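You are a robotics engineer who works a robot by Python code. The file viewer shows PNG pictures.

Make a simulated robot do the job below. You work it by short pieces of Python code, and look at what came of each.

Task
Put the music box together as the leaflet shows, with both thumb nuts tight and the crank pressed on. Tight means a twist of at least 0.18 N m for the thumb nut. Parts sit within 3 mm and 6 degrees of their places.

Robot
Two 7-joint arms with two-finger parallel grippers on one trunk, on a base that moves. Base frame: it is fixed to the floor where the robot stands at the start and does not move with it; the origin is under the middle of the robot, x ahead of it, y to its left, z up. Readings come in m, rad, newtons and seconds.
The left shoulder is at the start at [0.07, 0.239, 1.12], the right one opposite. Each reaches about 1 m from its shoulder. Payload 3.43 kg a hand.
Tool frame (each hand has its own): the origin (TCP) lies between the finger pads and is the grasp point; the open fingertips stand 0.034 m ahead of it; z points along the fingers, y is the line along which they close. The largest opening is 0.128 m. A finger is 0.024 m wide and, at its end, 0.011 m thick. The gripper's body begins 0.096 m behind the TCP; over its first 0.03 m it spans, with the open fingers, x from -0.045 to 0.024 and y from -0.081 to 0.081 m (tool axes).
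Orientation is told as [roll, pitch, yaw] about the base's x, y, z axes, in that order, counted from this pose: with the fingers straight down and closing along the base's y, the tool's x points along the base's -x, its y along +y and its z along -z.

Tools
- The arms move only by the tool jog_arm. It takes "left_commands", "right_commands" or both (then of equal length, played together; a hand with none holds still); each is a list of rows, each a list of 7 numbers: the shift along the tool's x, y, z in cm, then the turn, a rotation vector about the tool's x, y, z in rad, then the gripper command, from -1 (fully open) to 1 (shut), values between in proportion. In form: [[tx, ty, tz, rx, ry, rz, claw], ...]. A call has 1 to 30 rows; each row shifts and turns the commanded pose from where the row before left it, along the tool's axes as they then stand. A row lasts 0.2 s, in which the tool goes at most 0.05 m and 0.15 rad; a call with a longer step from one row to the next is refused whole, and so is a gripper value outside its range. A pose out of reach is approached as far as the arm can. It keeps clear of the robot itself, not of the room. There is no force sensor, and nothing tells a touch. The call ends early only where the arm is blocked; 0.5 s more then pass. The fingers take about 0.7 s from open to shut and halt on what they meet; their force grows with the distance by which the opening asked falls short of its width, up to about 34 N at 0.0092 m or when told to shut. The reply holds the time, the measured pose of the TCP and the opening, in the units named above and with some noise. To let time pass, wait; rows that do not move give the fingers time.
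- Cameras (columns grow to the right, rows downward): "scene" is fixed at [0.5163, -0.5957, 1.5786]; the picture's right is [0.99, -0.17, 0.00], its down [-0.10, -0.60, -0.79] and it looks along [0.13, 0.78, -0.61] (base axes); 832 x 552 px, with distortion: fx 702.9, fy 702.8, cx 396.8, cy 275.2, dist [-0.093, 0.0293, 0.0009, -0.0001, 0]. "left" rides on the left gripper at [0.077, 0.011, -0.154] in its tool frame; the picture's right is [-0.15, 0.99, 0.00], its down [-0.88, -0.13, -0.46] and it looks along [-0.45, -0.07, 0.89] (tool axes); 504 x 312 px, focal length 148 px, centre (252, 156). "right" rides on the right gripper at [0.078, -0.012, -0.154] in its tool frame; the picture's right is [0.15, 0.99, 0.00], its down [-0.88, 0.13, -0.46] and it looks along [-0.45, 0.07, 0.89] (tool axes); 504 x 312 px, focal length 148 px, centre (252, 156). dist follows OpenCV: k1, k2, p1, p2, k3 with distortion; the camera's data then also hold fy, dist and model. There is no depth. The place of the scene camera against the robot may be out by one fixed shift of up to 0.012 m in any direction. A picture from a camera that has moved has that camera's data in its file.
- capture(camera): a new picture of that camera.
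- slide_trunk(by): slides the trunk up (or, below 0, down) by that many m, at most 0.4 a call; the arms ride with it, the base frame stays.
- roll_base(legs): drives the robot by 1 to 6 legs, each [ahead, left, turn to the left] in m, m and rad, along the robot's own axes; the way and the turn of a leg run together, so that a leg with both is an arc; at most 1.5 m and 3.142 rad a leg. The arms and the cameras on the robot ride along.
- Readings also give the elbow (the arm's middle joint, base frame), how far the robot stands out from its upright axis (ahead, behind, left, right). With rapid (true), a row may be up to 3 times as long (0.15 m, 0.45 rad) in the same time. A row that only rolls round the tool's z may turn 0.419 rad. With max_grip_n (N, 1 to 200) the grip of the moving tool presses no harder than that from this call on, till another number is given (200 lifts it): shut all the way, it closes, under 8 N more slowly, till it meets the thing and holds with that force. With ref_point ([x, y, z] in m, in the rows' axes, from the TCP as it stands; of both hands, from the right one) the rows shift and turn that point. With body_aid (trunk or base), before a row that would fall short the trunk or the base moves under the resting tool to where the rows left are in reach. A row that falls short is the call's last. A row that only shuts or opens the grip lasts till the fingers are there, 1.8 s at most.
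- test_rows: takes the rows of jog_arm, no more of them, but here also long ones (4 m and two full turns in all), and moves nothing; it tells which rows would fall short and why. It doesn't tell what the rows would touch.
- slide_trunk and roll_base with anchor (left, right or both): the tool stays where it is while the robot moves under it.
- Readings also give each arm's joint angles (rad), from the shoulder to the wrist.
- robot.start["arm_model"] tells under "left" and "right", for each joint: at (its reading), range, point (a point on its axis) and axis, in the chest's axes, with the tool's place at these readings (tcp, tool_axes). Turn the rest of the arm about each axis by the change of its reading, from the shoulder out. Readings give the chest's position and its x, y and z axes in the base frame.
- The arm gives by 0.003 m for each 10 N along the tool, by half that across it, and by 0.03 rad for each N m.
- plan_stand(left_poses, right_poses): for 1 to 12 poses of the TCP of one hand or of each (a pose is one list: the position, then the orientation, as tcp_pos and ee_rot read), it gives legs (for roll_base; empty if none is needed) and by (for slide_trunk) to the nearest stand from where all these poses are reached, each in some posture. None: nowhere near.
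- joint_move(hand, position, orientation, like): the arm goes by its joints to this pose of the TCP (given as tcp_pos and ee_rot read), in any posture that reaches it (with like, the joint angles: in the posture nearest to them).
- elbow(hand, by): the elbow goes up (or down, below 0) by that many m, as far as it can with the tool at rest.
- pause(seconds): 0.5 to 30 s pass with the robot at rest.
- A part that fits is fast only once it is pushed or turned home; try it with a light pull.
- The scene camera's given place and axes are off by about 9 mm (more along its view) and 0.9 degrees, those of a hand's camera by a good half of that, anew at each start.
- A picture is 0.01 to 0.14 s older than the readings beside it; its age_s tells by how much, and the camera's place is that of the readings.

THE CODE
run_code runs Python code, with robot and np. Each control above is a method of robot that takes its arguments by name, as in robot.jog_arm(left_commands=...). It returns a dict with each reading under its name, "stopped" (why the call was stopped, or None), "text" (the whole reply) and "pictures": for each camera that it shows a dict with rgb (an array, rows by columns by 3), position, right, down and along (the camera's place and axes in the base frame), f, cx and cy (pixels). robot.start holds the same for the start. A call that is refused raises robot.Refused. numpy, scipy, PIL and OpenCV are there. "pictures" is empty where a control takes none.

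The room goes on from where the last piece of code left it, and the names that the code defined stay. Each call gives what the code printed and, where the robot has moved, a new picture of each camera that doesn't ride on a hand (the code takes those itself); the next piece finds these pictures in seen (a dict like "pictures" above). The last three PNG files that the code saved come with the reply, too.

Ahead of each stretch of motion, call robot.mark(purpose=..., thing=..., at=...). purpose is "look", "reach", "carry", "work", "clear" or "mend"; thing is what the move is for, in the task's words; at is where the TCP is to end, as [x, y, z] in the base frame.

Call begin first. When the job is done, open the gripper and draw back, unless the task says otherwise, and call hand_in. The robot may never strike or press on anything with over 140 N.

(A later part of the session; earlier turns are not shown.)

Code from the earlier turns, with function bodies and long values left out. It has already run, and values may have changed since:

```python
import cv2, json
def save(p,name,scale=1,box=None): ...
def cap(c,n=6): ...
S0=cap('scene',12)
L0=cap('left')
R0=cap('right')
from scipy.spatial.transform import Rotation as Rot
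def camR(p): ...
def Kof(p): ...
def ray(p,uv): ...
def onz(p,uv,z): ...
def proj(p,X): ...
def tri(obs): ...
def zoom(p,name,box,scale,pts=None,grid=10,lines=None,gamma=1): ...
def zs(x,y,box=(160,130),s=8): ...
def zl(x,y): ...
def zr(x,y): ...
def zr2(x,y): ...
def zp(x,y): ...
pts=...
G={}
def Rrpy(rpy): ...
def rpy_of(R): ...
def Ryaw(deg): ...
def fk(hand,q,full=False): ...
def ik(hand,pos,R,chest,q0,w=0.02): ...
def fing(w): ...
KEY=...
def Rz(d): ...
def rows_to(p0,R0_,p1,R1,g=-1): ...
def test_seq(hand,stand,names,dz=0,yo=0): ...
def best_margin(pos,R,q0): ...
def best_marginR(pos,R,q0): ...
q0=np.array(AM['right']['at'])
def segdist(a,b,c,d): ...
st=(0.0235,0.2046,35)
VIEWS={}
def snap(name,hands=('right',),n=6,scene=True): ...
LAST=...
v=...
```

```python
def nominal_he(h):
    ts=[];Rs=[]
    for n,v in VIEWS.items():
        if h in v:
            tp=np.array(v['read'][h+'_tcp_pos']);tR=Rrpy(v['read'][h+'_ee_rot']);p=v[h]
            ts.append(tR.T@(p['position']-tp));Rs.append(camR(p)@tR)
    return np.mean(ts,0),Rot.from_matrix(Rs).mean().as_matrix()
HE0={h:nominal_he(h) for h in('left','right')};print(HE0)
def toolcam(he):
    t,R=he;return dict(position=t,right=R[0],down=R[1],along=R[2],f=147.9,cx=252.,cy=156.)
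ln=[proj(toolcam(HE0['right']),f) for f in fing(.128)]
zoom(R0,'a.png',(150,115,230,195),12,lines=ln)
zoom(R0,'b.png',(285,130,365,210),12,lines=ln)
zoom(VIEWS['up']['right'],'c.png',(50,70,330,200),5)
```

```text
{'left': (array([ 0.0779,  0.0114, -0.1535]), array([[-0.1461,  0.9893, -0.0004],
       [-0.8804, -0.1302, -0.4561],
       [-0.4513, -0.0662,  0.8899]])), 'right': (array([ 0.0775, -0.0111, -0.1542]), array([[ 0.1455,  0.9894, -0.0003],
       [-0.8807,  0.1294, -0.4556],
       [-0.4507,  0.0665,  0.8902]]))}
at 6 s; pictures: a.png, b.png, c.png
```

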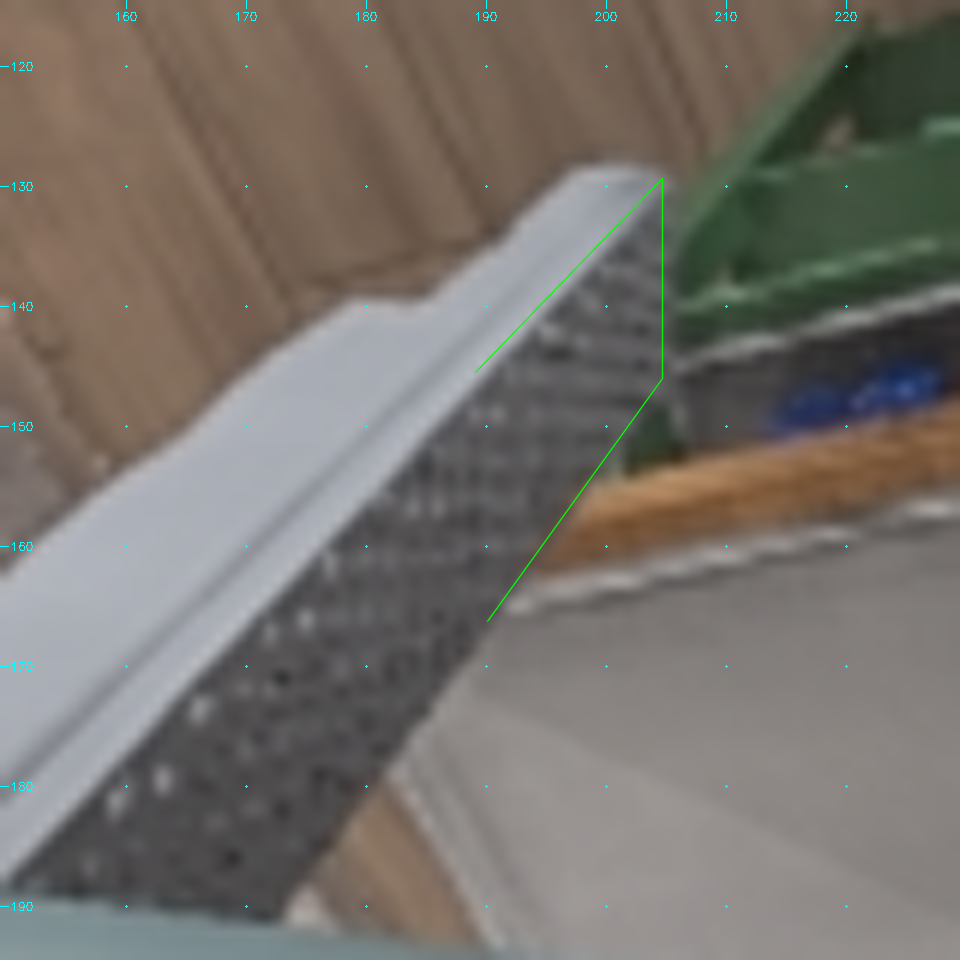

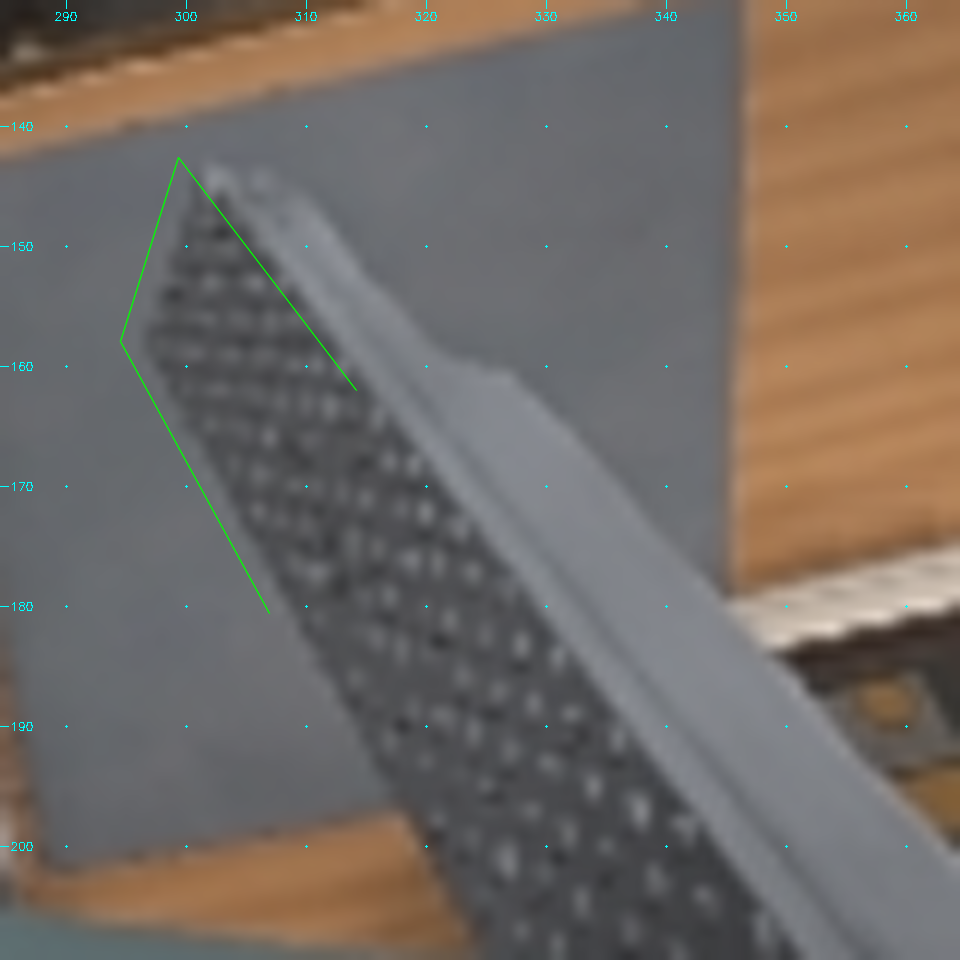

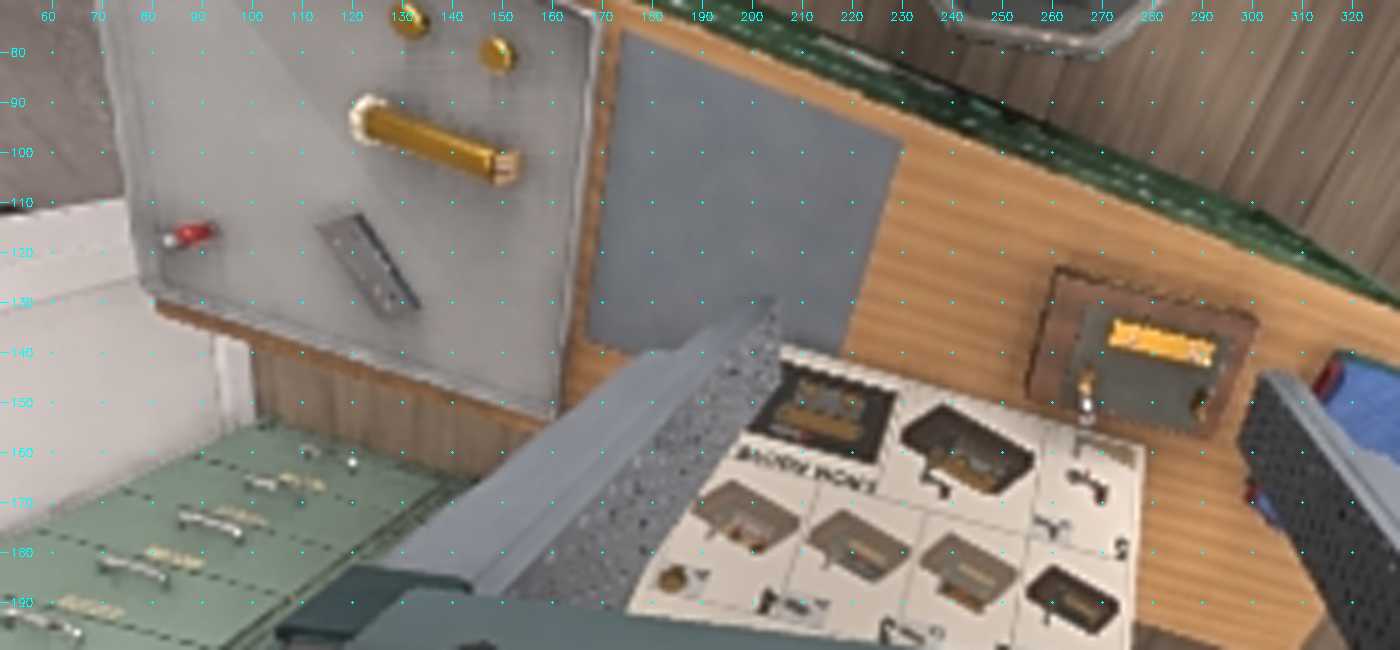

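```python
def toolpose(v,h):
    tp=np.array(v['read'][h+'_tcp_pos']);tR=Rrpy(v['read'][h+'_ee_rot']);p=v[h]
    t,R=HE0[h];R2=camR(p).T@R
    Rm=Rot.from_matrix([tR,R2]).mean().as_matrix()
    ps=[tp,p['position']-Rm@t]+v.get('extra',[])
    return np.mean(ps,0),Rm
def rv(x): return cv2.Rodrigues(np.array(x,float))[0]
def pj(c,X):
    pos,R,f,fy,cx,cy,d=c
    q=(np.atleast_2d(X)-pos)@R.T;x=q[:,0]/q[:,2];y=q[:,1]/q[:,2]
    if d is not None:
        r2=x*x+y*y;k=1+d[0]*r2+d[1]*r2*r2
        x,y=x*k+2*d[2]*x*y+d[3]*(r2+2*x*x),y*k+d[2]*(r2+2*y*y)+2*d[3]*x*y
    return np.c_[f*x+cx,fy*y+cy]
class BA:
    def __init__(s): s.v={};s.pr={};s.terms=[];s.tp={}
    def var(s,n,x,sig=None):
        if n not in s.v:
            s.v[n]=np.array(x,float).ravel()
        if sig is not None: s.pr[n]=(np.array(x,float).ravel(),np.array(sig,float))
    def he(s,h,V=None):
        V=V or s.v;d=V['he_'+h];t,R=HE0[h];return t+d[:3],rv(d[3:])@R
    def tool(s,view,h='right',V=None):
        V=V or s.v
        if (view,h) not in s.tp:
            s.tp[view,h]=toolpose(VIEWS[view],h);s.var('n_%s_%s'%(view,h),np.zeros(6),[.0006]*3+[.0012]*3)
        p,R=s.tp[view,h];d=V.get('n_%s_%s'%(view,h),np.zeros(6));p=p+d[:3];R=rv(d[3:])@R
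        if view=='start':
            o=V['odo'];Ro=rv([0,0,o[2]]);p=Ro@p+[o[0],o[1],0];R=Ro@R
        return p,R
    def cam(s,view,h,V=None):
        V=V or s.v
        if h=='scene':
            d=V['scene'];return (S0['position']+d[:3],rv(d[3:])@camR_S0,702.9,702.8,396.8,275.2,S0['dist'])
        t,Rc=s.he(h,V)
        if view=='tool': return (t,Rc,147.9,147.9,252.,156.,None)
        p,R=s.tool(view,h,V);return (p+R@t,Rc@R.T,147.9,147.9,252.,156.,None)
    def pic(s,view,h):
        c=s.cam(view,h);o=dict(position=c[0],right=c[1][0],down=c[1][1],along=c[1][2],f=c[2],fy=c[3],cx=c[4],cy=c[5])
        if c[6] is not None:o['dist']=c[6]
        if view in VIEWS and h in VIEWS[view]:o['rgb']=VIEWS[view][h]['rgb']
        return o
    def obs(s,view,h,pt,uv,sig=.5):
        s.cam(view,h);s.terms.append(('o',view,h,pt,np.array(uv,float),sig))
    def line(s,view,h,a,b,uv,sig=.5):
        s.cam(view,h);s.terms.append(('l',view,h,(a,b),np.array(uv,float),sig))
    def fn(s,name,f): s.terms.append(('f',name,None,f,None,None))
    def X(s,pt,V): return pt(V) if callable(pt) else (V[pt] if isinstance(pt,str) else np.array(pt,float))
    def res(s,V,split=False):
        cs={};out=[]
        for k,view,h,pt,uv,sig in s.terms:
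            if k=='f': out.append(np.atleast_1d(pt(V)));continue
            if (view,h) not in cs: cs[view,h]=s.cam(view,h,V)
            c=cs[view,h]
            if k=='o': out.append((pj(c,s.X(pt,V))[0]-uv)/sig)
            else:
                a,b=pj(c,np.array([s.X(pt[0],V),s.X(pt[1],V)]));d=(b-a)/np.linalg.norm(b-a);e=np.atleast_2d(uv)-a
                out.append((e[:,0]*d[1]-e[:,1]*d[0])/sig)
        if split:return out
        for n,(x,sg) in s.pr.items(): out.append((V[n]-x)/sg)
        return np.concatenate(out)
    def solve(s,show=1.8):
        names=list(s.v);sz=np.cumsum([0]+[len(s.v[n]) for n in names])
        un=lambda x:{n:x[a:b] for n,a,b in zip(names,sz[:-1],sz[1:])}
        x=np.concatenate([s.v[n] for n in names])
        for it in range(8):
            r=s.res(un(x));J=np.array([(s.res(un(x+1e-6*e))-r)/1e-6 for e in np.eye(len(x))]).T
            w=1/np.sqrt(np.maximum(1,np.abs(r)/2));H=(J*w[:,None]).T@(J*w[:,None])+np.eye(len(x))*1e-1
            dx=-np.linalg.solve(H,J.T@(r*w*w));x=x+dx
            if np.abs(dx).max()<3e-5:break
        s.v=un(x);s.sd=un(np.sqrt(np.diag(np.linalg.inv(H))));r=s.res(s.v)
        print('rms',np.sqrt(np.mean(r**2)).round(2),'n',len(r),len(x),'it',it)
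        for t,e in zip(s.terms,s.res(s.v,True)):
            if np.abs(e).max()>show: print('  ',t[0],t[1],t[2],t[3] if isinstance(t[3],str) else getattr(t[3],'__name__',''),t[4],e.round(1))
camR_S0=camR(S0)
B=BA()
B.var('scene',np.zeros(6),[.009]*3+[.012]*3);B.var('odo',np.zeros(3),[.003,.003,.003])
for h in('left','right'):B.var('he_'+h,np.zeros(6),[.004]*3+[.007]*3)
B.var('fg',[.012,.034,0],[.0007,.0007,.0005])
def fp(sx,sy,w,z=None): return lambda V:np.array([sx*V['fg'][0],sy*(w/2+V['fg'][2]),V['fg'][1] if z is None else z])
for sx,sy,uv,uv2 in[(1,-1,(205.5,129.5),(150.5,187.5)),(-1,-1,(205.5,145.5),(172.8,191)),(1,1,(301.2,143.3),(352,209.5)),(-1,1,(296.3,158.5),(324.5,209.5))]:
    B.obs('tool','right',fp(sx,sy,.128),uv,.6);B.line('tool','right',fp(sx,sy,.128),fp(sx,sy,.128,-.05),uv2,1.0)
for sx,sy,uv in[(1,-1,(203,143.3)),(-1,-1,(207.5,158)),(1,1,(293.5,130.3)),(-1,1,(294,146))]: B.obs('tool','left',fp(sx,sy,.128),uv,1)
for k,o in pts.items():
    if k in('gear',):continue
    B.var(k,G[k])
    for p,uv in o:B.obs('start','scene' if p is S0 else 'left' if p is L0 else 'right',k,uv,.7)
za=lambda x,y:zs(x,y,(15,55),9);zb=lambda x,y:zs(x,y,(245,125),12);zc=lambda x,y:zs(x,y,(50,70),5)
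for k,uv in dict(nut1=za(815,239),nut2=za(574,152),box_FR=zb(230,187),box_FRb=zb(222,148),box_BR=zb(130,567),pl_FR=zb(322,280),studR=zb(478,415),fRf=zb(335,512),fRb=zb(322,555),shaft=zb(328,662),fLb=zb(690,642),leafBL=zb(493,683),mat1=(221.5,104.7)).items():B.obs('stand','right',k,uv,.7)
for k,uv in dict(nut1=zc(496,56),mat1=zc(903,142),box_FR=zc(1060,276),box_FL=zc(1259,320),box_BR=zc(1030,398),leafBL=zc(1147,446)).items():B.obs('up','right',k,uv,.7)
for k,X,o in[('holeL',[.81,.07,.87],[('start','scene',(535.5,364)),('stand','right',za(653,814))]),('holeR',[.78,.01,.87],[('start','scene',(525,392.4)),('stand','right',za(537,672))]),
 ('mat2',[.48,.12,.86],[('start','right',zr2(542,177)),('stand','right',(142.7,74.5)),('up','right',zc(623,30))]),
 ('mat3',[.7,.2,.86],[('start','right',zr2(622,580)),('stand','right',(139.7,155.7)),('up','right',zc(590,340))]),
 ('knob',[.9,-.08,.89],[('start','scene',(624,436)),('stand','right',za(110,672))]),
 ('pinL',[.63,.11,.88],[('start','scene',(398,357.5),2),('stand','right',za(882,517))]),
 ('gear',[.678,0,.88],[('start','scene',(444.5,409.5),1.5),('start','right',zr2(285,482)),('stand','right',za(528,398),1.5)])]:
    B.var(k,X)
    for e in o:B.obs(e[0],e[1],k,e[2],e[3] if len(e)>3 else .7)
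B.solve()
for k in B.v:
    if not k.startswith('n_'):print(k,B.v[k],B.sd[k]*1000)
```

```text
rms 0.41 n 248 126 it 2
scene [ 0.0068 -0.0056 -0.0071 -0.0008  0.0069  0.0063] [5.4503 5.4591 6.5282 5.3078 4.7653 4.8792]
odo [-0.0011  0.0006  0.0017] [1.6898 1.8206 2.0887]
he_left [ 0.0025  0.0064 -0.0076  0.001   0.0064 -0.0012] [1.4474 1.2846 1.9184 4.9941 4.7345 3.9334]
he_right [-0.0002  0.0001  0.0035  0.0044  0.0092  0.0036] [0.7948 0.607  1.624  3.3643 2.8296 2.57  ]
fg [ 0.0117  0.0341 -0.0002] [0.2967 0.6846 0.439 ]
box_FR [0.3682 0.5163 0.8875] [2.0027 2.0916 3.4297]
box_FL [0.268  0.6832 0.8893] [2.03   3.1939 4.3441]
box_BR [0.476  0.5811 0.8897] [2.3654 2.4696 3.5371]
box_BL [0.3761 0.7502 0.8891] [2.4443 4.1308 4.8247]
box_FRb [0.3687 0.5156 0.8524] [2.1637 3.1957 4.1609]
box_BRb [0.4765 0.5786 0.8533] [2.5243 6.9219 5.7557]
pl_FR [0.3671 0.5534 0.8922] [2.0381 2.3526 3.582 ]
pl_FL [0.2947 0.675  0.8934] [2.0841 3.3477 4.3218]
studR [0.3582 0.5989 0.9272] [1.9834 2.4814 3.6012]
studL [0.3278 0.6523 0.9264] [2.0447 3.0374 3.935 ]
shaft [0.4332 0.6169 0.9513] [2.1852 2.5694 3.4435]
fRf [0.4068 0.5953 0.9242] [2.122  2.5007 3.5267]
fRb [0.4212 0.6039 0.9242] [2.1775 2.5616 3.5443]
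fLf [0.3488 0.6926 0.9249] [2.1494 3.3934 4.1365]
fLb [0.3639 0.7008 0.9256] [2.1441 3.3139 4.1328]
nut1 [0.5645 0.055  0.8738] [2.5517 2.3577 3.0278]
nut2 [ 0.5917 -0.0096  0.8743] [2.713  2.5837 3.0863]
mat1 [0.387  0.3387 0.8473] [2.0805 1.8956 3.234 ]
leafBL [0.4396 0.7248 0.8523] [2.5668 3.5007 4.46  ]
holeL [0.831  0.0754 0.8648] [3.7394 3.0822 3.4445]
holeR [0.7996 0.0244 0.8651] [3.5998 3.0594 3.383 ]
mat2 [0.4837 0.1128 0.8471] [3.0229 2.5833 5.0872]
mat3 [0.7555 0.2292 0.847 ] [5.7321 2.799  5.9978]
knob [ 0.8959 -0.0815  0.8797] [4.272  3.4508 3.5135]
pinL [0.637  0.1056 0.8783] [3.3951 2.8417 3.7478]
gear [0.6822 0.0012 0.8772] [3.4541 2.9827 3.8094]
at 6 s; pictures: none, as the robot has not moved
```

```python
def claw(w): return float(np.clip(1-2*w/0.128,-1,1))
CMD={}
for h in('left','right'):
    p,R=toolpose(VIEWS['up'],h);CMD[h]=dict(p=p,R=R,g=-1.0,yaw=np.degrees(rpy_of(R)[2]))
def plan(way,hand='right',v=0.22,w=38,blend=0.04,vend=None,acc=0.45):
    """way: list of (pos,yaw_deg,claw). returns the sampled poses, one a row"""
    c=CMD[hand];W=[np.r_[c['p'],c['yaw'],c['g']]]+[np.r_[p,y,g] for p,y,g in way]
    W=np.array(W,float);k=v/w
    L=lambda d:max(np.linalg.norm(d[:3]),abs(d[3])*k,1e-6)
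    pts=[W[0]]
    for i in range(1,len(W)-1):
        a,b=W[i-1]-W[i],W[i+1]-W[i];r=min(blend,L(a)*.5,L(b)*.5)
        A,Bb=W[i]+a*r/L(a),W[i]+b*r/L(b)
        for t in np.linspace(0,1,15):pts.append((1-t)**2*A+2*t*(1-t)*W[i]+t*t*Bb)
    pts.append(W[-1]);pts=np.array(pts)
    s=np.r_[0,np.cumsum([L(d) for d in np.diff(pts,axis=0)])];S=s[-1]
    ss=np.linspace(0,S,2001);m=(ss[1:]+ss[:-1])/2
    vv=np.minimum(v,np.minimum(np.sqrt(2*acc*m),np.sqrt(2*acc*.7*(S-m))))
    T=np.r_[0,np.cumsum(np.diff(ss)/vv)];n=max(1,int(np.ceil(T[-1]/.2)))
    sk=np.interp(np.linspace(0,T[-1],n+1)[1:],T,ss)
    return [np.array([np.interp(x,s,pts[:,j]) for j in range(5)]) for x in sk]
TILT={'right':np.eye(3),'left':np.eye(3)}
def mkrows(samples,hand='right'):
    c=CMD[hand];p,R=c['p'],c['R'];rows=[]
    for q in samples:
        R1=TILT[hand]@Ryaw(q[3]);rows.append(rows_to(p,R,q[:3],R1,q[4]));p,R=q[:3],R1
    return rows
LOG=[]
def show(r,hand='right'):
    c=CMD[hand];p=np.array(r[hand+'_tcp_pos']);R=Rrpy(r[hand+'_ee_rot'])
    print('t',r['clock'],'stop',r['stopped'],'tcp',p,'err mm',((p-c['p'])*1000).round(1),'rot err mrad',(Rot.from_matrix(R@c['R'].T).as_rotvec()*1000).round(1),'yaw',round(c['yaw'],1),'w',r[hand+'_grip_width'],'q',r[hand+'_joint angles'])
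def run(samples,hand='right',test=False,quiet=False,**kw):
    global LAST
    if test: print(robot.test_rows(**{hand+'_commands':mkrows(samples[:30],hand)})['text'],len(samples));return
    for i in range(0,len(samples),30):
        part=samples[i:i+30];rows=mkrows(part,hand)
        LAST=robot.jog_arm(**{hand+'_commands':rows},**kw)
        q=part[-1];CMD[hand]=dict(p=q[:3].copy(),R=TILT[hand]@Ryaw(q[3]),g=float(q[4]),yaw=float(q[3]))
        LOG.append((dict(CMD[hand]),{k:LAST[k] for k in LAST if k not in('pictures','text')}))
        if LAST['stopped'] is not None: print(LAST['text']);break
    if not quiet:show(LAST,hand)
    return LAST
sm=plan([([0.66,0.053,1.03],-66.6,claw(.06)),([0.66,0.053,0.96],-66.6,claw(.06))],blend=.07)
run(sm,test=True)
run(sm)
print(LAST['text'])
v=snap('preCyl');save(v['right'],'r.png',3)
```

```text
every row is in reach 19
t 10.8 stop None tcp [0.6603 0.0511 0.9619] err mm [ 0.3 -1.9  1.9] rot err mrad [ 3.  -2.   4.4] yaw -66.6 w 0.0605 q [1.829, 1.435, -2.22, 2.075, -1.74, 1.208, -0.7]
clock: 10.8
left_tcp_pos: [0.0686, 0.827, 1.4012]
left_ee_rot: [0.0, 0.002, 0.621]
left_grip_width: 0.1282
left_joint angles: [0.091, 2.176, 0.274, 1.862, 2.264, -1.703, 0.4]
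left_elbow: [-0.2489, 0.7263, 1.5734]
right_tcp_pos: [0.6603, 0.0511, 0.9619]
right_ee_rot: [0.003, 0.002, -1.158]
right_grip_width: 0.0605
right_joint angles: [1.829, 1.435, -2.22, 2.075, -1.74, 1.208, -0.7]
right_elbow: [0.5346, -0.2428, 1.3216]
right joints allow a turn about the tool's z of: [3.665, -2.269]
trunk travel left (down, up): [-0.8, 0.14]
robot x, y, heading: [0.0289, 0.2054, 0.621]
stands out: [0.495, 0.299, 0.672, 0.737]
chest position: [0.029, 0.2066, 1.3178]
chest axes: [[0.8137, 0.5813, -0.0021], [-0.5813, 0.8137, 0.0002], [0.0018, 0.0011, 1.0]]
at 11 s; pictures: scene, r.png
```

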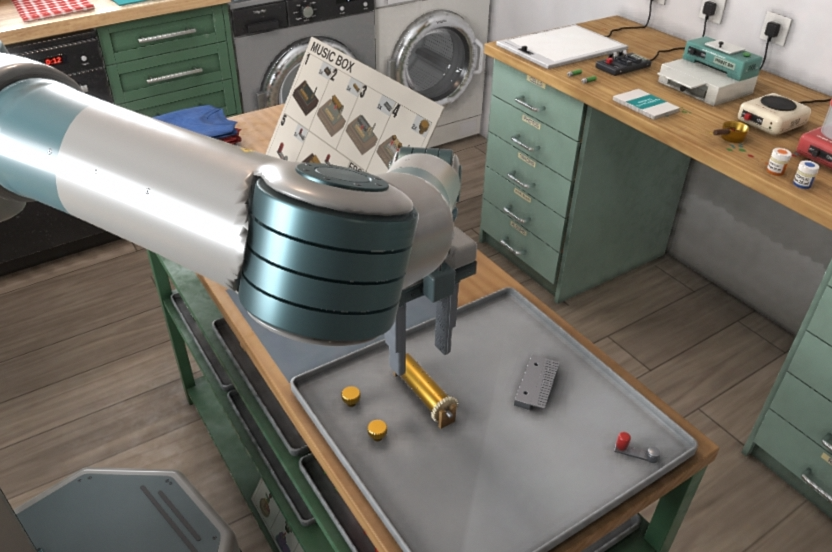

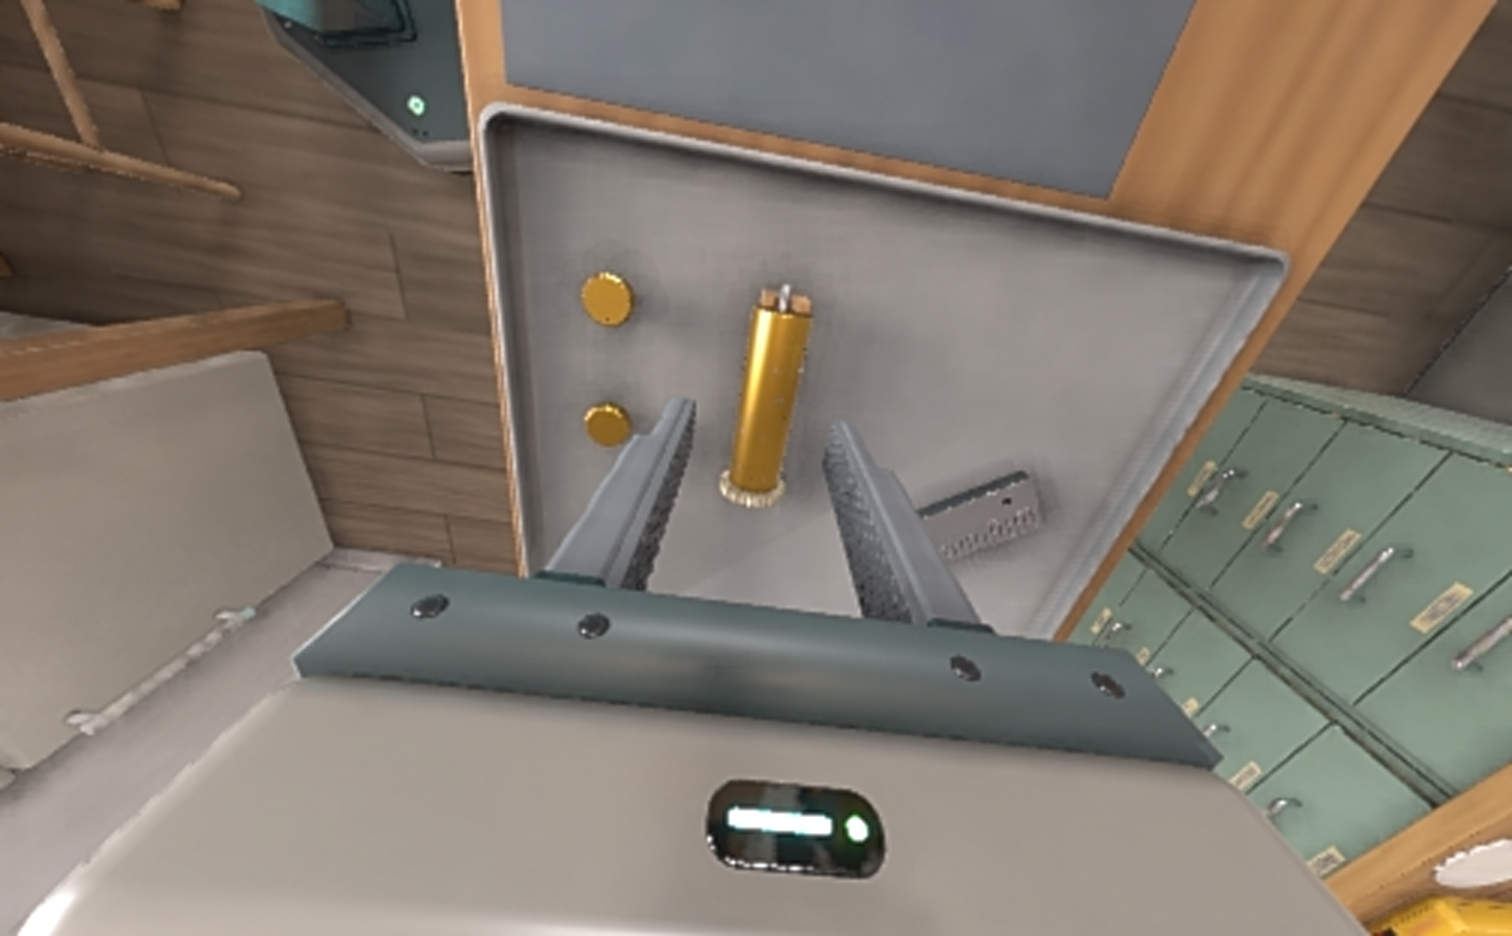

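```python
v=VIEWS['preCyl']
zoom(v['right'],'a.png',(185,80,295,180),10)
zoom(v['right'],'b.png',(295,145,360,195),12)
zoom(v['scene'],'c.png',(330,325,470,450),8)
```

```text
at 11 s; pictures: a.png, b.png, c.png
```

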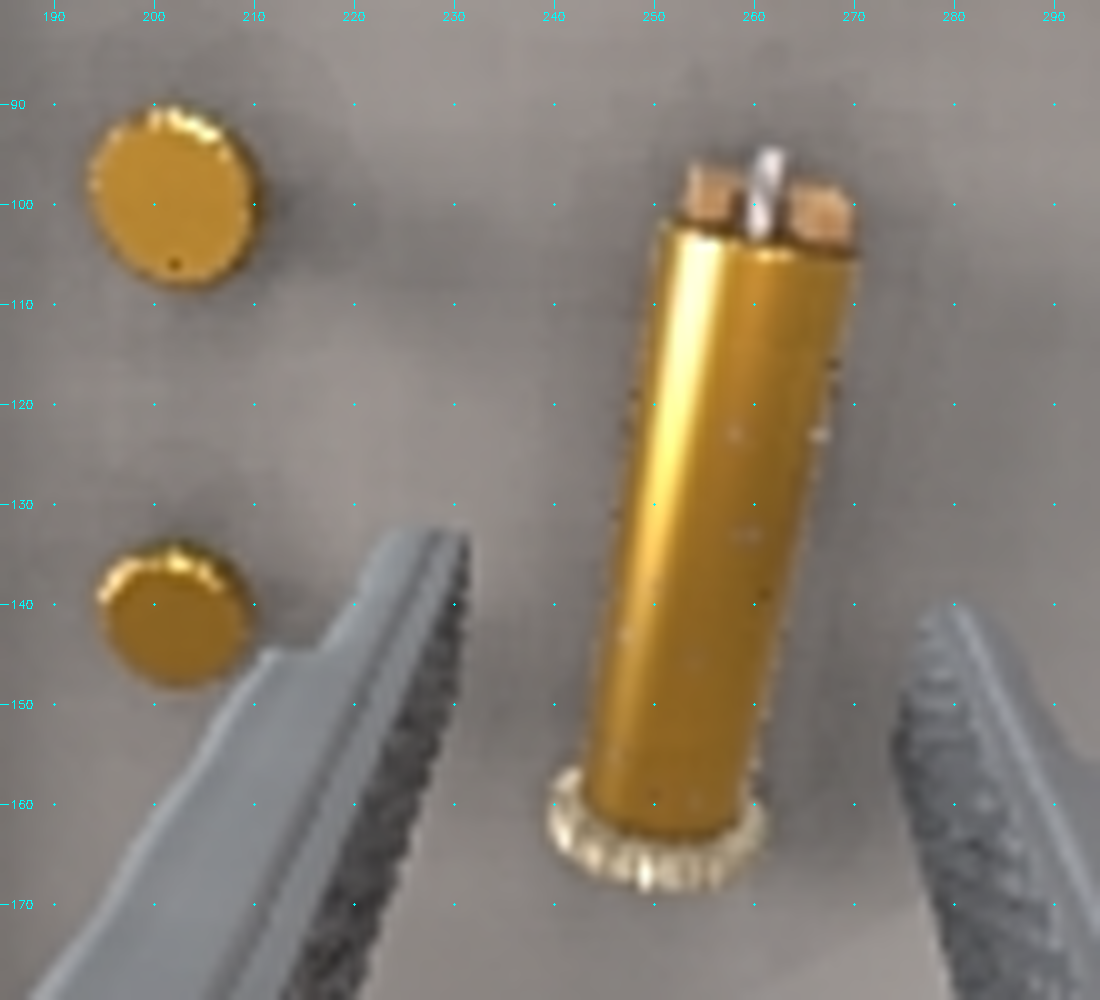

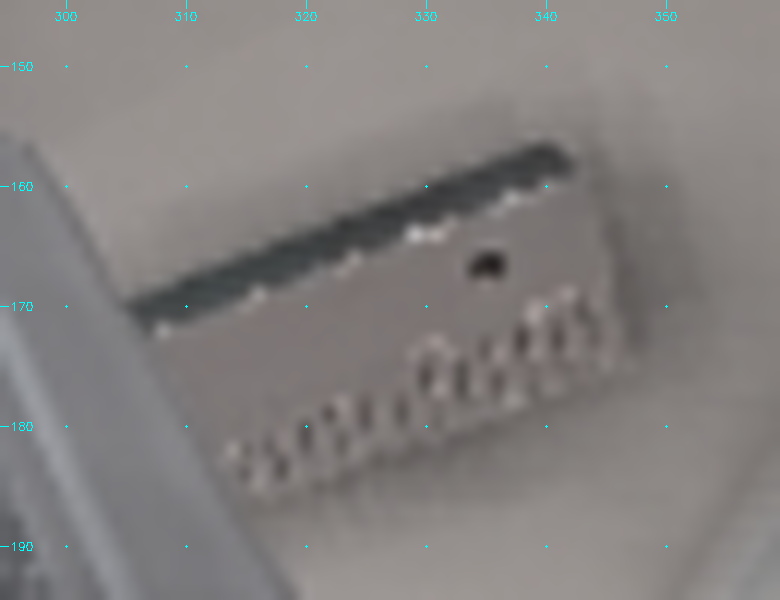

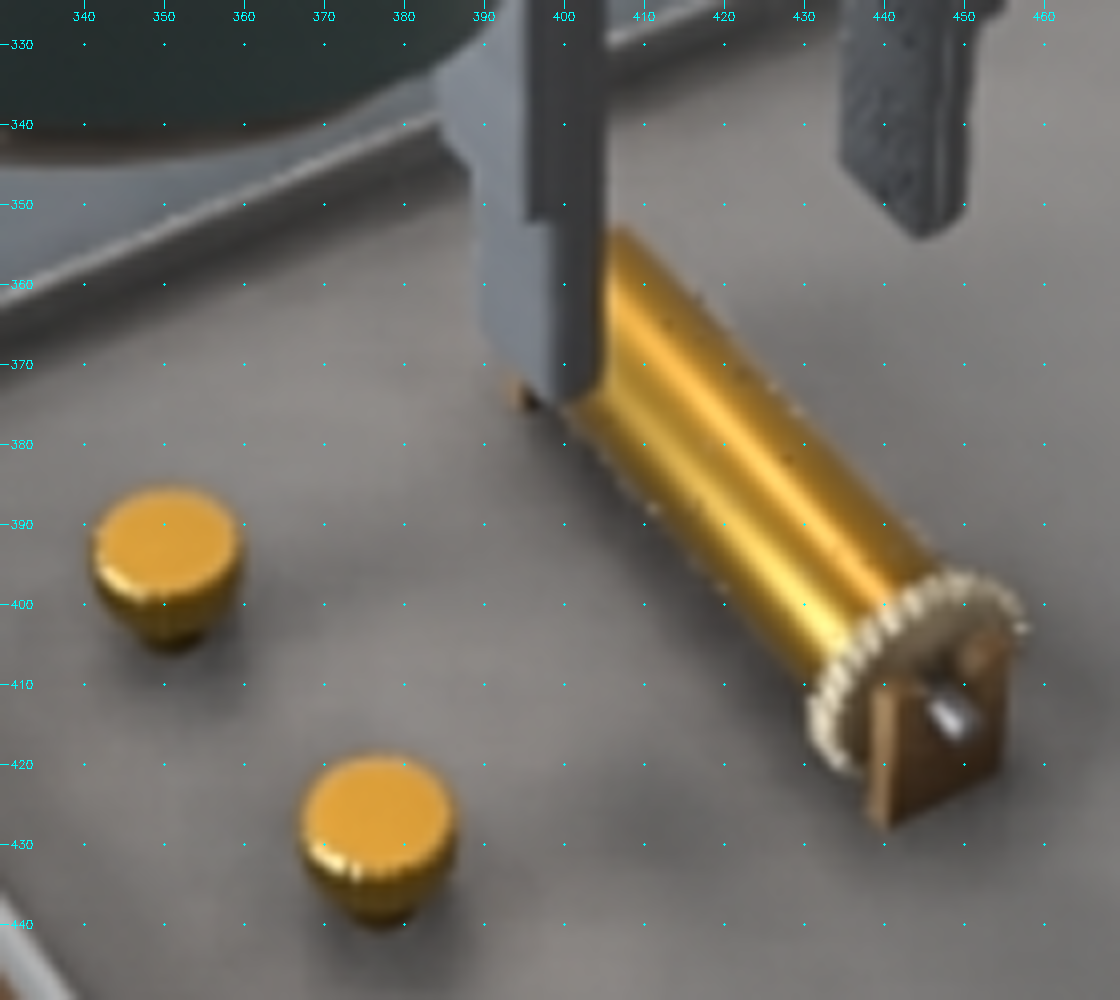

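```python
def sdist(poly,uv):
    a=poly[:-1];d=poly[1:]-a;L2=(d*d).sum(1)+1e-12;out=[]
    for q in np.atleast_2d(uv):
        t=np.clip(((q-a)*d).sum(1)/L2,0,1);e=q-(a+t[:,None]*d);i=np.argmin((e*e).sum(1))
        out.append((e[i,0]*d[i,1]-e[i,1]*d[i,0])/np.sqrt(L2[i]))
    return np.array(out)
def curve(view,h,f,uv,sig=.5,name=''):
    B.cam(view,h);uv=np.array(uv,float)
    def g(V):
        c=B.cam(view,h,V);return sdist(pj(c,f(V,c)),uv)/sig
    B.fn(name+' '+view+' '+h,g)
TH=np.linspace(0,2*np.pi,41)
def circ(c,ax,r):
    ax=np.array(ax,float);e1=np.cross(ax,[0,0,1.] if abs(ax[2])<.9 else [1.,0,0]);e1/=np.linalg.norm(e1);e2=np.cross(ax,e1)
    return c+r*(np.cos(TH)[:,None]*e1+np.sin(TH)[:,None]*e2)
def sil(a,b,r,cam,side):
    ax=(b-a)/np.linalg.norm(b-a);d=cam-a;d=d-ax*(d@ax);D=np.linalg.norm(d);d/=D;n=np.cross(ax,d)
    o=r*(d*r/D+side*n*np.sqrt(1-(r/D)**2));return np.array([a+o,b+o])
def tw(view,pt): 
    def f(V):
        p,R=B.tool(view,'right',V);return p+R@B.X(pt,V)
    return f
def dirv(a): return np.array([np.cos(a),np.sin(a),0])
B.var('cyl',[.641,.098,.878,np.radians(-66.6)])  # barrel's plain end, direction to the gear
B.var('cyld',[.013,.1,.004,.02,-.012,.12],[.003,.02,.002,.005,.005,.01]) # r, barrel length, gear thickness, gear r, pin ends
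cy=lambda V,s_:V['cyl'][:3]+dirv(V['cyl'][3])*s_
cax=lambda V:dirv(V['cyl'][3])
z1=lambda x,y:zs(x,y,(185,80),10);z2=lambda x,y:zs(x,y,(295,145),12);z3=lambda x,y:zs(x,y,(330,325),8);z4=lambda x,y:zs(x,y,(380,340),10)
def cylsil(view,h,uvs,sig=.5,ends=None,rad=None):
    ends=ends or (lambda V:(cy(V,-.01),cy(V,.11)));rad=rad or (lambda V:V['cyld'][0])
    c=B.cam(view,h)
    for uv in uvs:
        side=min((-1,1),key=lambda sd:np.abs(sdist(pj(c,sil(*ends(B.v),rad(B.v),c[0],sd)),uv)).sum())
        curve(view,h,lambda V,c,side=side:sil(*ends(V),rad(V),c[0],side),uv,sig,'sil')
cylsil('preCyl','right',[[z1(660,240),z1(621,500),z1(585,770)],[z1(857,275),z1(808,500),z1(751,770)]])
cylsil('start','scene',[[z4(310,165),z4(480,352),z4(665,545)],[z4(200,350),z4(360,525),z4(505,695)]],.7)
curve('preCyl','right',lambda V,c:circ(cy(V,0),cax(V),V['cyld'][0]),[z1(705,231),z1(810,248)],.7,'end')
curve('preCyl','right',lambda V,c:circ(cy(V,V['cyld'][1]),cax(V),V['cyld'][0]),[z1(610,825),z1(665,842),z1(720,835)],.5,'barrel/gear')
curve('preCyl','right',lambda V,c:circ(cy(V,V['cyld'][1]+V['cyld'][2]),cax(V),V['cyld'][3]),[z1(550,820),z1(590,870),z1(650,891),z1(715,885),z1(762,835)],.6,'gear')
curve('start','scene',lambda V,c:circ(cy(V,V['cyld'][1]),cax(V),V['cyld'][3]),[z4(510,740),z4(560,655),z4(620,600),z4(690,565)],.7,'gear')
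curve('start','scene',lambda V,c:circ(cy(V,V['cyld'][1]+V['cyld'][2]),cax(V),V['cyld'][3]),[z4(785,625),z4(545,810)],1,'gear')
curve('start','scene',lambda V,c:circ(cy(V,0),cax(V),V['cyld'][0]),[z4(235,143),z4(275,130)],.7,'end')
B.obs('preCyl','right',lambda V:cy(V,V['cyld'][4]),z1(772,150),.6)
B.obs('start','scene',lambda V:cy(V,V['cyld'][5]),z4(708,758),.8)
B.obs('stand','right',lambda V:cy(V,V['cyld'][4]),za(888,518),.8)
B.var('nutd',[.0125],[.002])
curve('preCyl','right',lambda V,c:circ(V['nut1'],[0,0,1],V['nutd'][0]),[z1(88,185),z1(110,250),z1(185,290),z1(240,262),z1(125,122),z1(175,106)],.5,'nut1')
curve('preCyl','right',lambda V,c:circ(V['nut2'],[0,0,1],V['nutd'][0]),[z1(98,612),z1(125,668),z1(185,689),z1(235,662),z1(250,620)],.5,'nut2')
curve('start','scene',lambda V,c:circ(V['nut1'],[0,0,1],V['nutd'][0]),[z3(92,548),z3(120,503),z3(170,487),z3(220,500),z3(242,540),z3(165,600)],.5,'nut1')
curve('start','scene',lambda V,c:circ(V['nut2'],[0,0,1],V['nutd'][0]),[z3(301,820),z3(328,773),z3(380,755),z3(432,773),z3(456,815),z3(378,877)],.5,'nut2')
B.obs('preCyl','right','holeL',z2(487,265),.4)
B.obs('preCyl','right','mat2',(168.3,27.8),.7);B.obs('preCyl','right','mat3',(369.7,65.8),.7)
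w=.0605
B.obs('preCyl','scene',tw('preCyl',fp(-1,1,w)),z3(918,241),.7);B.obs('preCyl','scene',tw('preCyl',fp(1,1,w)),z3(838,162),.7);B.obs('preCyl','scene',tw('preCyl',fp(-1,-1,w)),z3(606,388),.8)
B.obs('tool','right',fp(1,-1,w),z1(469,535),.6);B.obs('tool','right',fp(-1,1,w),z1(892,748),.6);B.obs('tool','right',fp(1,1,w),z1(930,603),.8)
B.solve()
def rep(*ks):
    for k in ks:print(k,B.v[k],(B.sd[k]*1000).round(1))
rep('scene','he_right','fg','cyl','cyld','nut1','nut2','nutd','holeL','holeR','mat2','mat3','n_preCyl_right')
print(np.degrees(B.v['cyl'][3]),cy(B.v,.05),B.tool('preCyl'))
```

```text
rms 0.46 n 338 143 it 3
scene [ 0.0096 -0.0034 -0.0042  0.0016  0.0075  0.0085] [4.  3.5 5.  4.2 3.7 3.4]
he_right [0.0006 0.0002 0.0022 0.0061 0.011  0.005 ] [0.6 0.5 1.1 2.3 2.  1.8]
fg [0.0116 0.0342 0.0003] [0.2 0.7 0.3]
cyl [ 0.644   0.0982  0.878  -1.1665] [0.7 0.8 1.3 5.6]
cyld [ 0.0147  0.1007  0.0058  0.0199 -0.0104  0.1162] [0.3 0.9 0.9 0.6 1.  1.4]
nut1 [0.5665 0.0538 0.8755] [0.7 0.7 1.2]
nut2 [ 0.5937 -0.0103  0.8756] [0.7 0.8 1.3]
nutd [0.0127] [0.2]
holeL [0.8327 0.075  0.8675] [1.5 1.1 1.8]
holeR [0.8014 0.024  0.8679] [1.6 1.6 2. ]
mat2 [0.4843 0.1105 0.8493] [1.2 0.9 2.2]
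mat3 [0.7598 0.2283 0.8469] [2.2 1.5 3.3]
n_preCyl_right [-0.0002  0.0001 -0.0001 -0.     -0.0001 -0.0003] [0.6 0.6 0.6 1.2 1.2 1.2]
-66.83587607315002 [0.6637 0.0523 0.878 ] (array([0.66  , 0.0515, 0.9615]), array([[-0.4004,  0.9163,  0.0027],
       [ 0.9163,  0.4004,  0.0022],
       [ 0.001 ,  0.0034, -1.    ]]))
at 11 s; pictures: none, as the robot has not moved
```

```python
def rebase(dp=(0,0,0),dr=(0,0,0),hand='right'):
    c=CMD[hand];c['p']=c['p']+np.array(dp);c['R']=rv(dr)@c['R']
rebase((0,-.001,.001),(.002,-.001,.003))
tgt=cy(B.v,.053)+[0,0,.023]
robot.mark(purpose='reach',thing='music box cylinder',at=[float(x) for x in tgt])
sm=plan([(tgt,-66.8,claw(.05))],v=.1)
def hold(g,n=1,hand='right',at=None):
    q=at if at is not None else np.r_[CMD[hand]['p'],CMD[hand]['yaw'],0]
    return [np.r_[q[:4],g] for i in range(n)]
sm+=hold(claw(.05),1,at=sm[-1])+hold(1,1,at=sm[-1])
run(sm)
v=snap('gripCyl')
def cyl_lines(pic,V=None,X=None):
    V=V or B.v;c=pic['position'];a,b=cy(V,0),cy(V,V['cyld'][1]);r=V['cyld'][0]
    L=[sil(a,b,r,c,1),sil(a,b,r,c,-1),circ(a,cax(V),r),circ(b,cax(V),r),circ(cy(V,V['cyld'][1]+V['cyld'][2]),cax(V),V['cyld'][3]),np.array([cy(V,V['cyld'][4]),cy(V,V['cyld'][5])])]
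    return [proj(pic,l) for l in L]
p=B.pic('gripCyl','right');zoom(p,'a.png',(205,85,305,195),9,lines=cyl_lines(p))
p=B.pic('gripCyl','scene');zoom(p,'b.png',(370,325,480,440),8,lines=cyl_lines(p))
```

```text
t 12.8 stop None tcp [0.6648 0.0473 0.9014] err mm [-0.1 -2.2  0.4] rot err mrad [-1.2  2.8  0.9] yaw -66.8 w 0.0315 q [1.7, 1.375, -2.248, 1.997, -1.792, 1.063, -0.686]
at 13 s; pictures: scene, a.png, b.png
```

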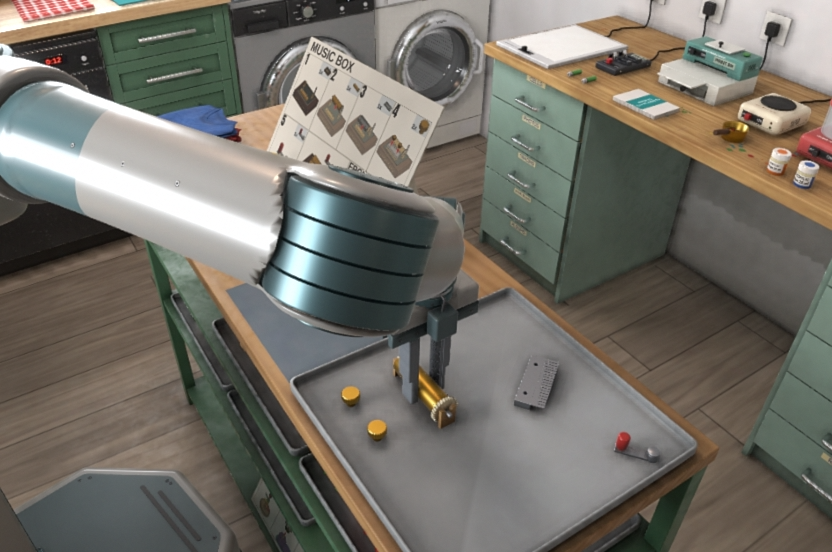

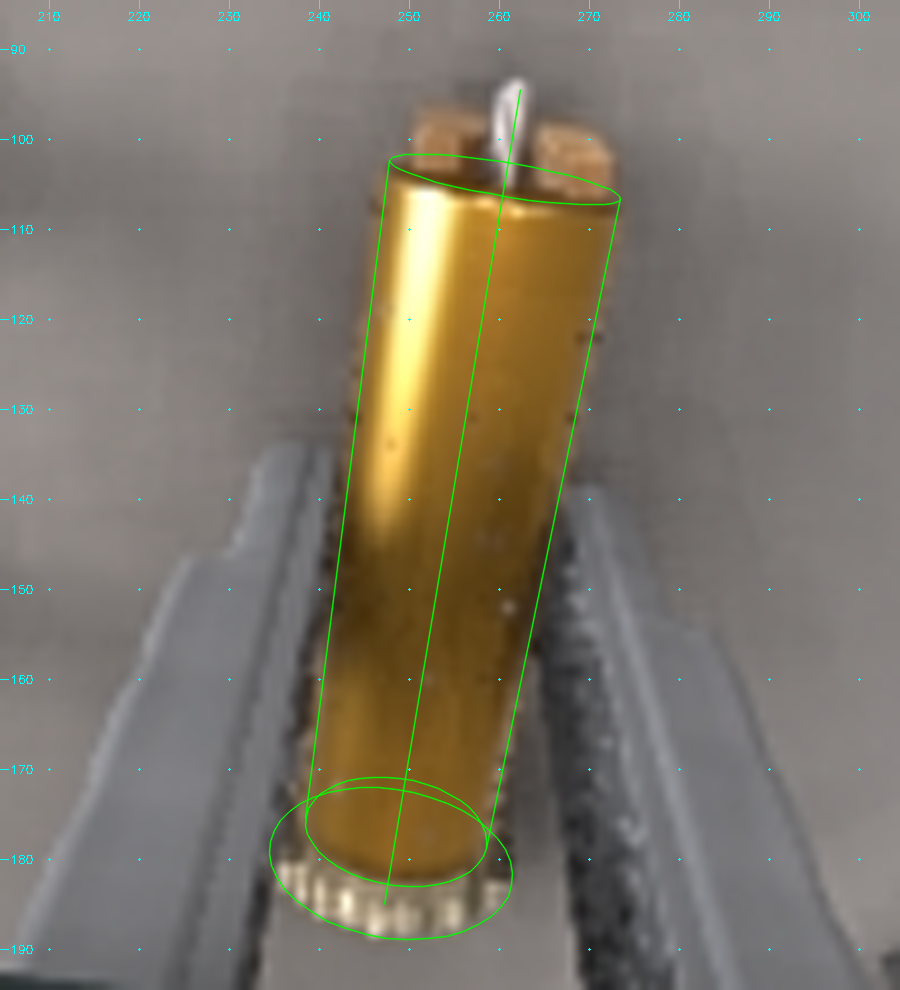

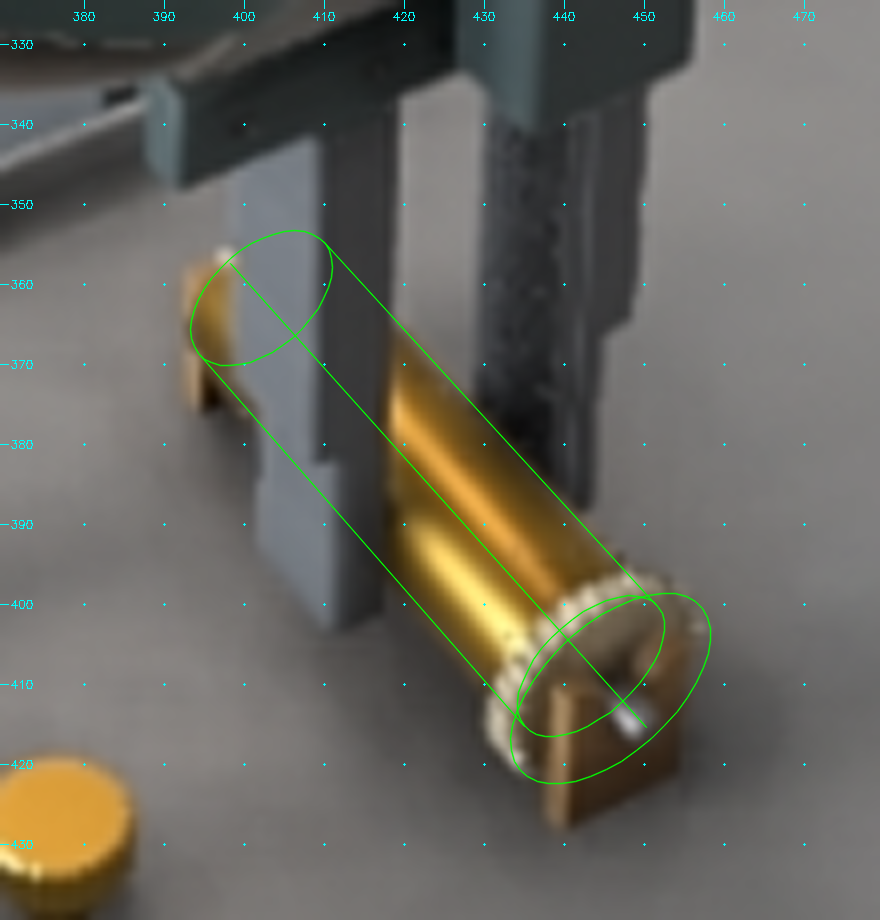

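```python
rep('fRf','fRb','fLf','fLb','shaft','studR','studL')
mid=np.mean([B.v[k] for k in('fRf','fRb','fLf','fLb')],0);d=B.v['fLf']+B.v['fLb']-B.v['fRf']-B.v['fRb'];print(mid,np.degrees(np.arctan2(d[1],d[0])),np.linalg.norm(d)/2)
c=CMD['right']['p'];hv=np.array([mid[0]-.004,mid[1]-.0025,0.985])
sm=plan([([c[0],c[1],0.99],-66.8,1),([0.50,0.36,1.04],-62,1),([hv[0],hv[1],1.04],-59,1),(hv,-59,1)],blend=.05)
run(sm,test=True)
robot.mark(purpose='carry',thing='music box cylinder',at=[float(mid[0]),float(mid[1]),0.941])
run(sm)
print(LAST['right_elbow'])
v=snap('hovCyl');save(v['right'],'r.png',3)
zoom(v['right'],'a.png',(185,70,315,200),8)
zoom(v['scene'],'b.png',(165,105,285,235),8)
```

```text
fRf [0.4082 0.5956 0.9239] [1.6 2.2 2.8]
fRb [0.4226 0.6042 0.9238] [1.7 2.3 2.8]
fLf [0.3499 0.6933 0.924 ] [1.8 3.1 3.3]
fLb [0.3651 0.7017 0.9247] [1.7 3.  3.3]
shaft [0.4346 0.6174 0.951 ] [1.7 2.3 2.7]
studR [0.3594 0.5992 0.9268] [1.6 2.2 2.8]
studL [0.3289 0.6527 0.9257] [1.7 2.8 3.2]
[0.3864 0.6487 0.9241] 120.67639640395275 0.11344093336043296
every row is in reach 21
t 18.1 stop None tcp [0.3857 0.6465 0.9848] err mm [ 3.3  0.3 -0.2] rot err mrad [-1.9  1.2 -4.3] yaw -59.0 w 0.0 q [1.595, -0.079, -1.857, 1.449, -1.51, 1.286, 0.026]
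[0.5306, 0.3501, 1.3148]
at 18 s; pictures: scene, r.png, a.png, b.png
```

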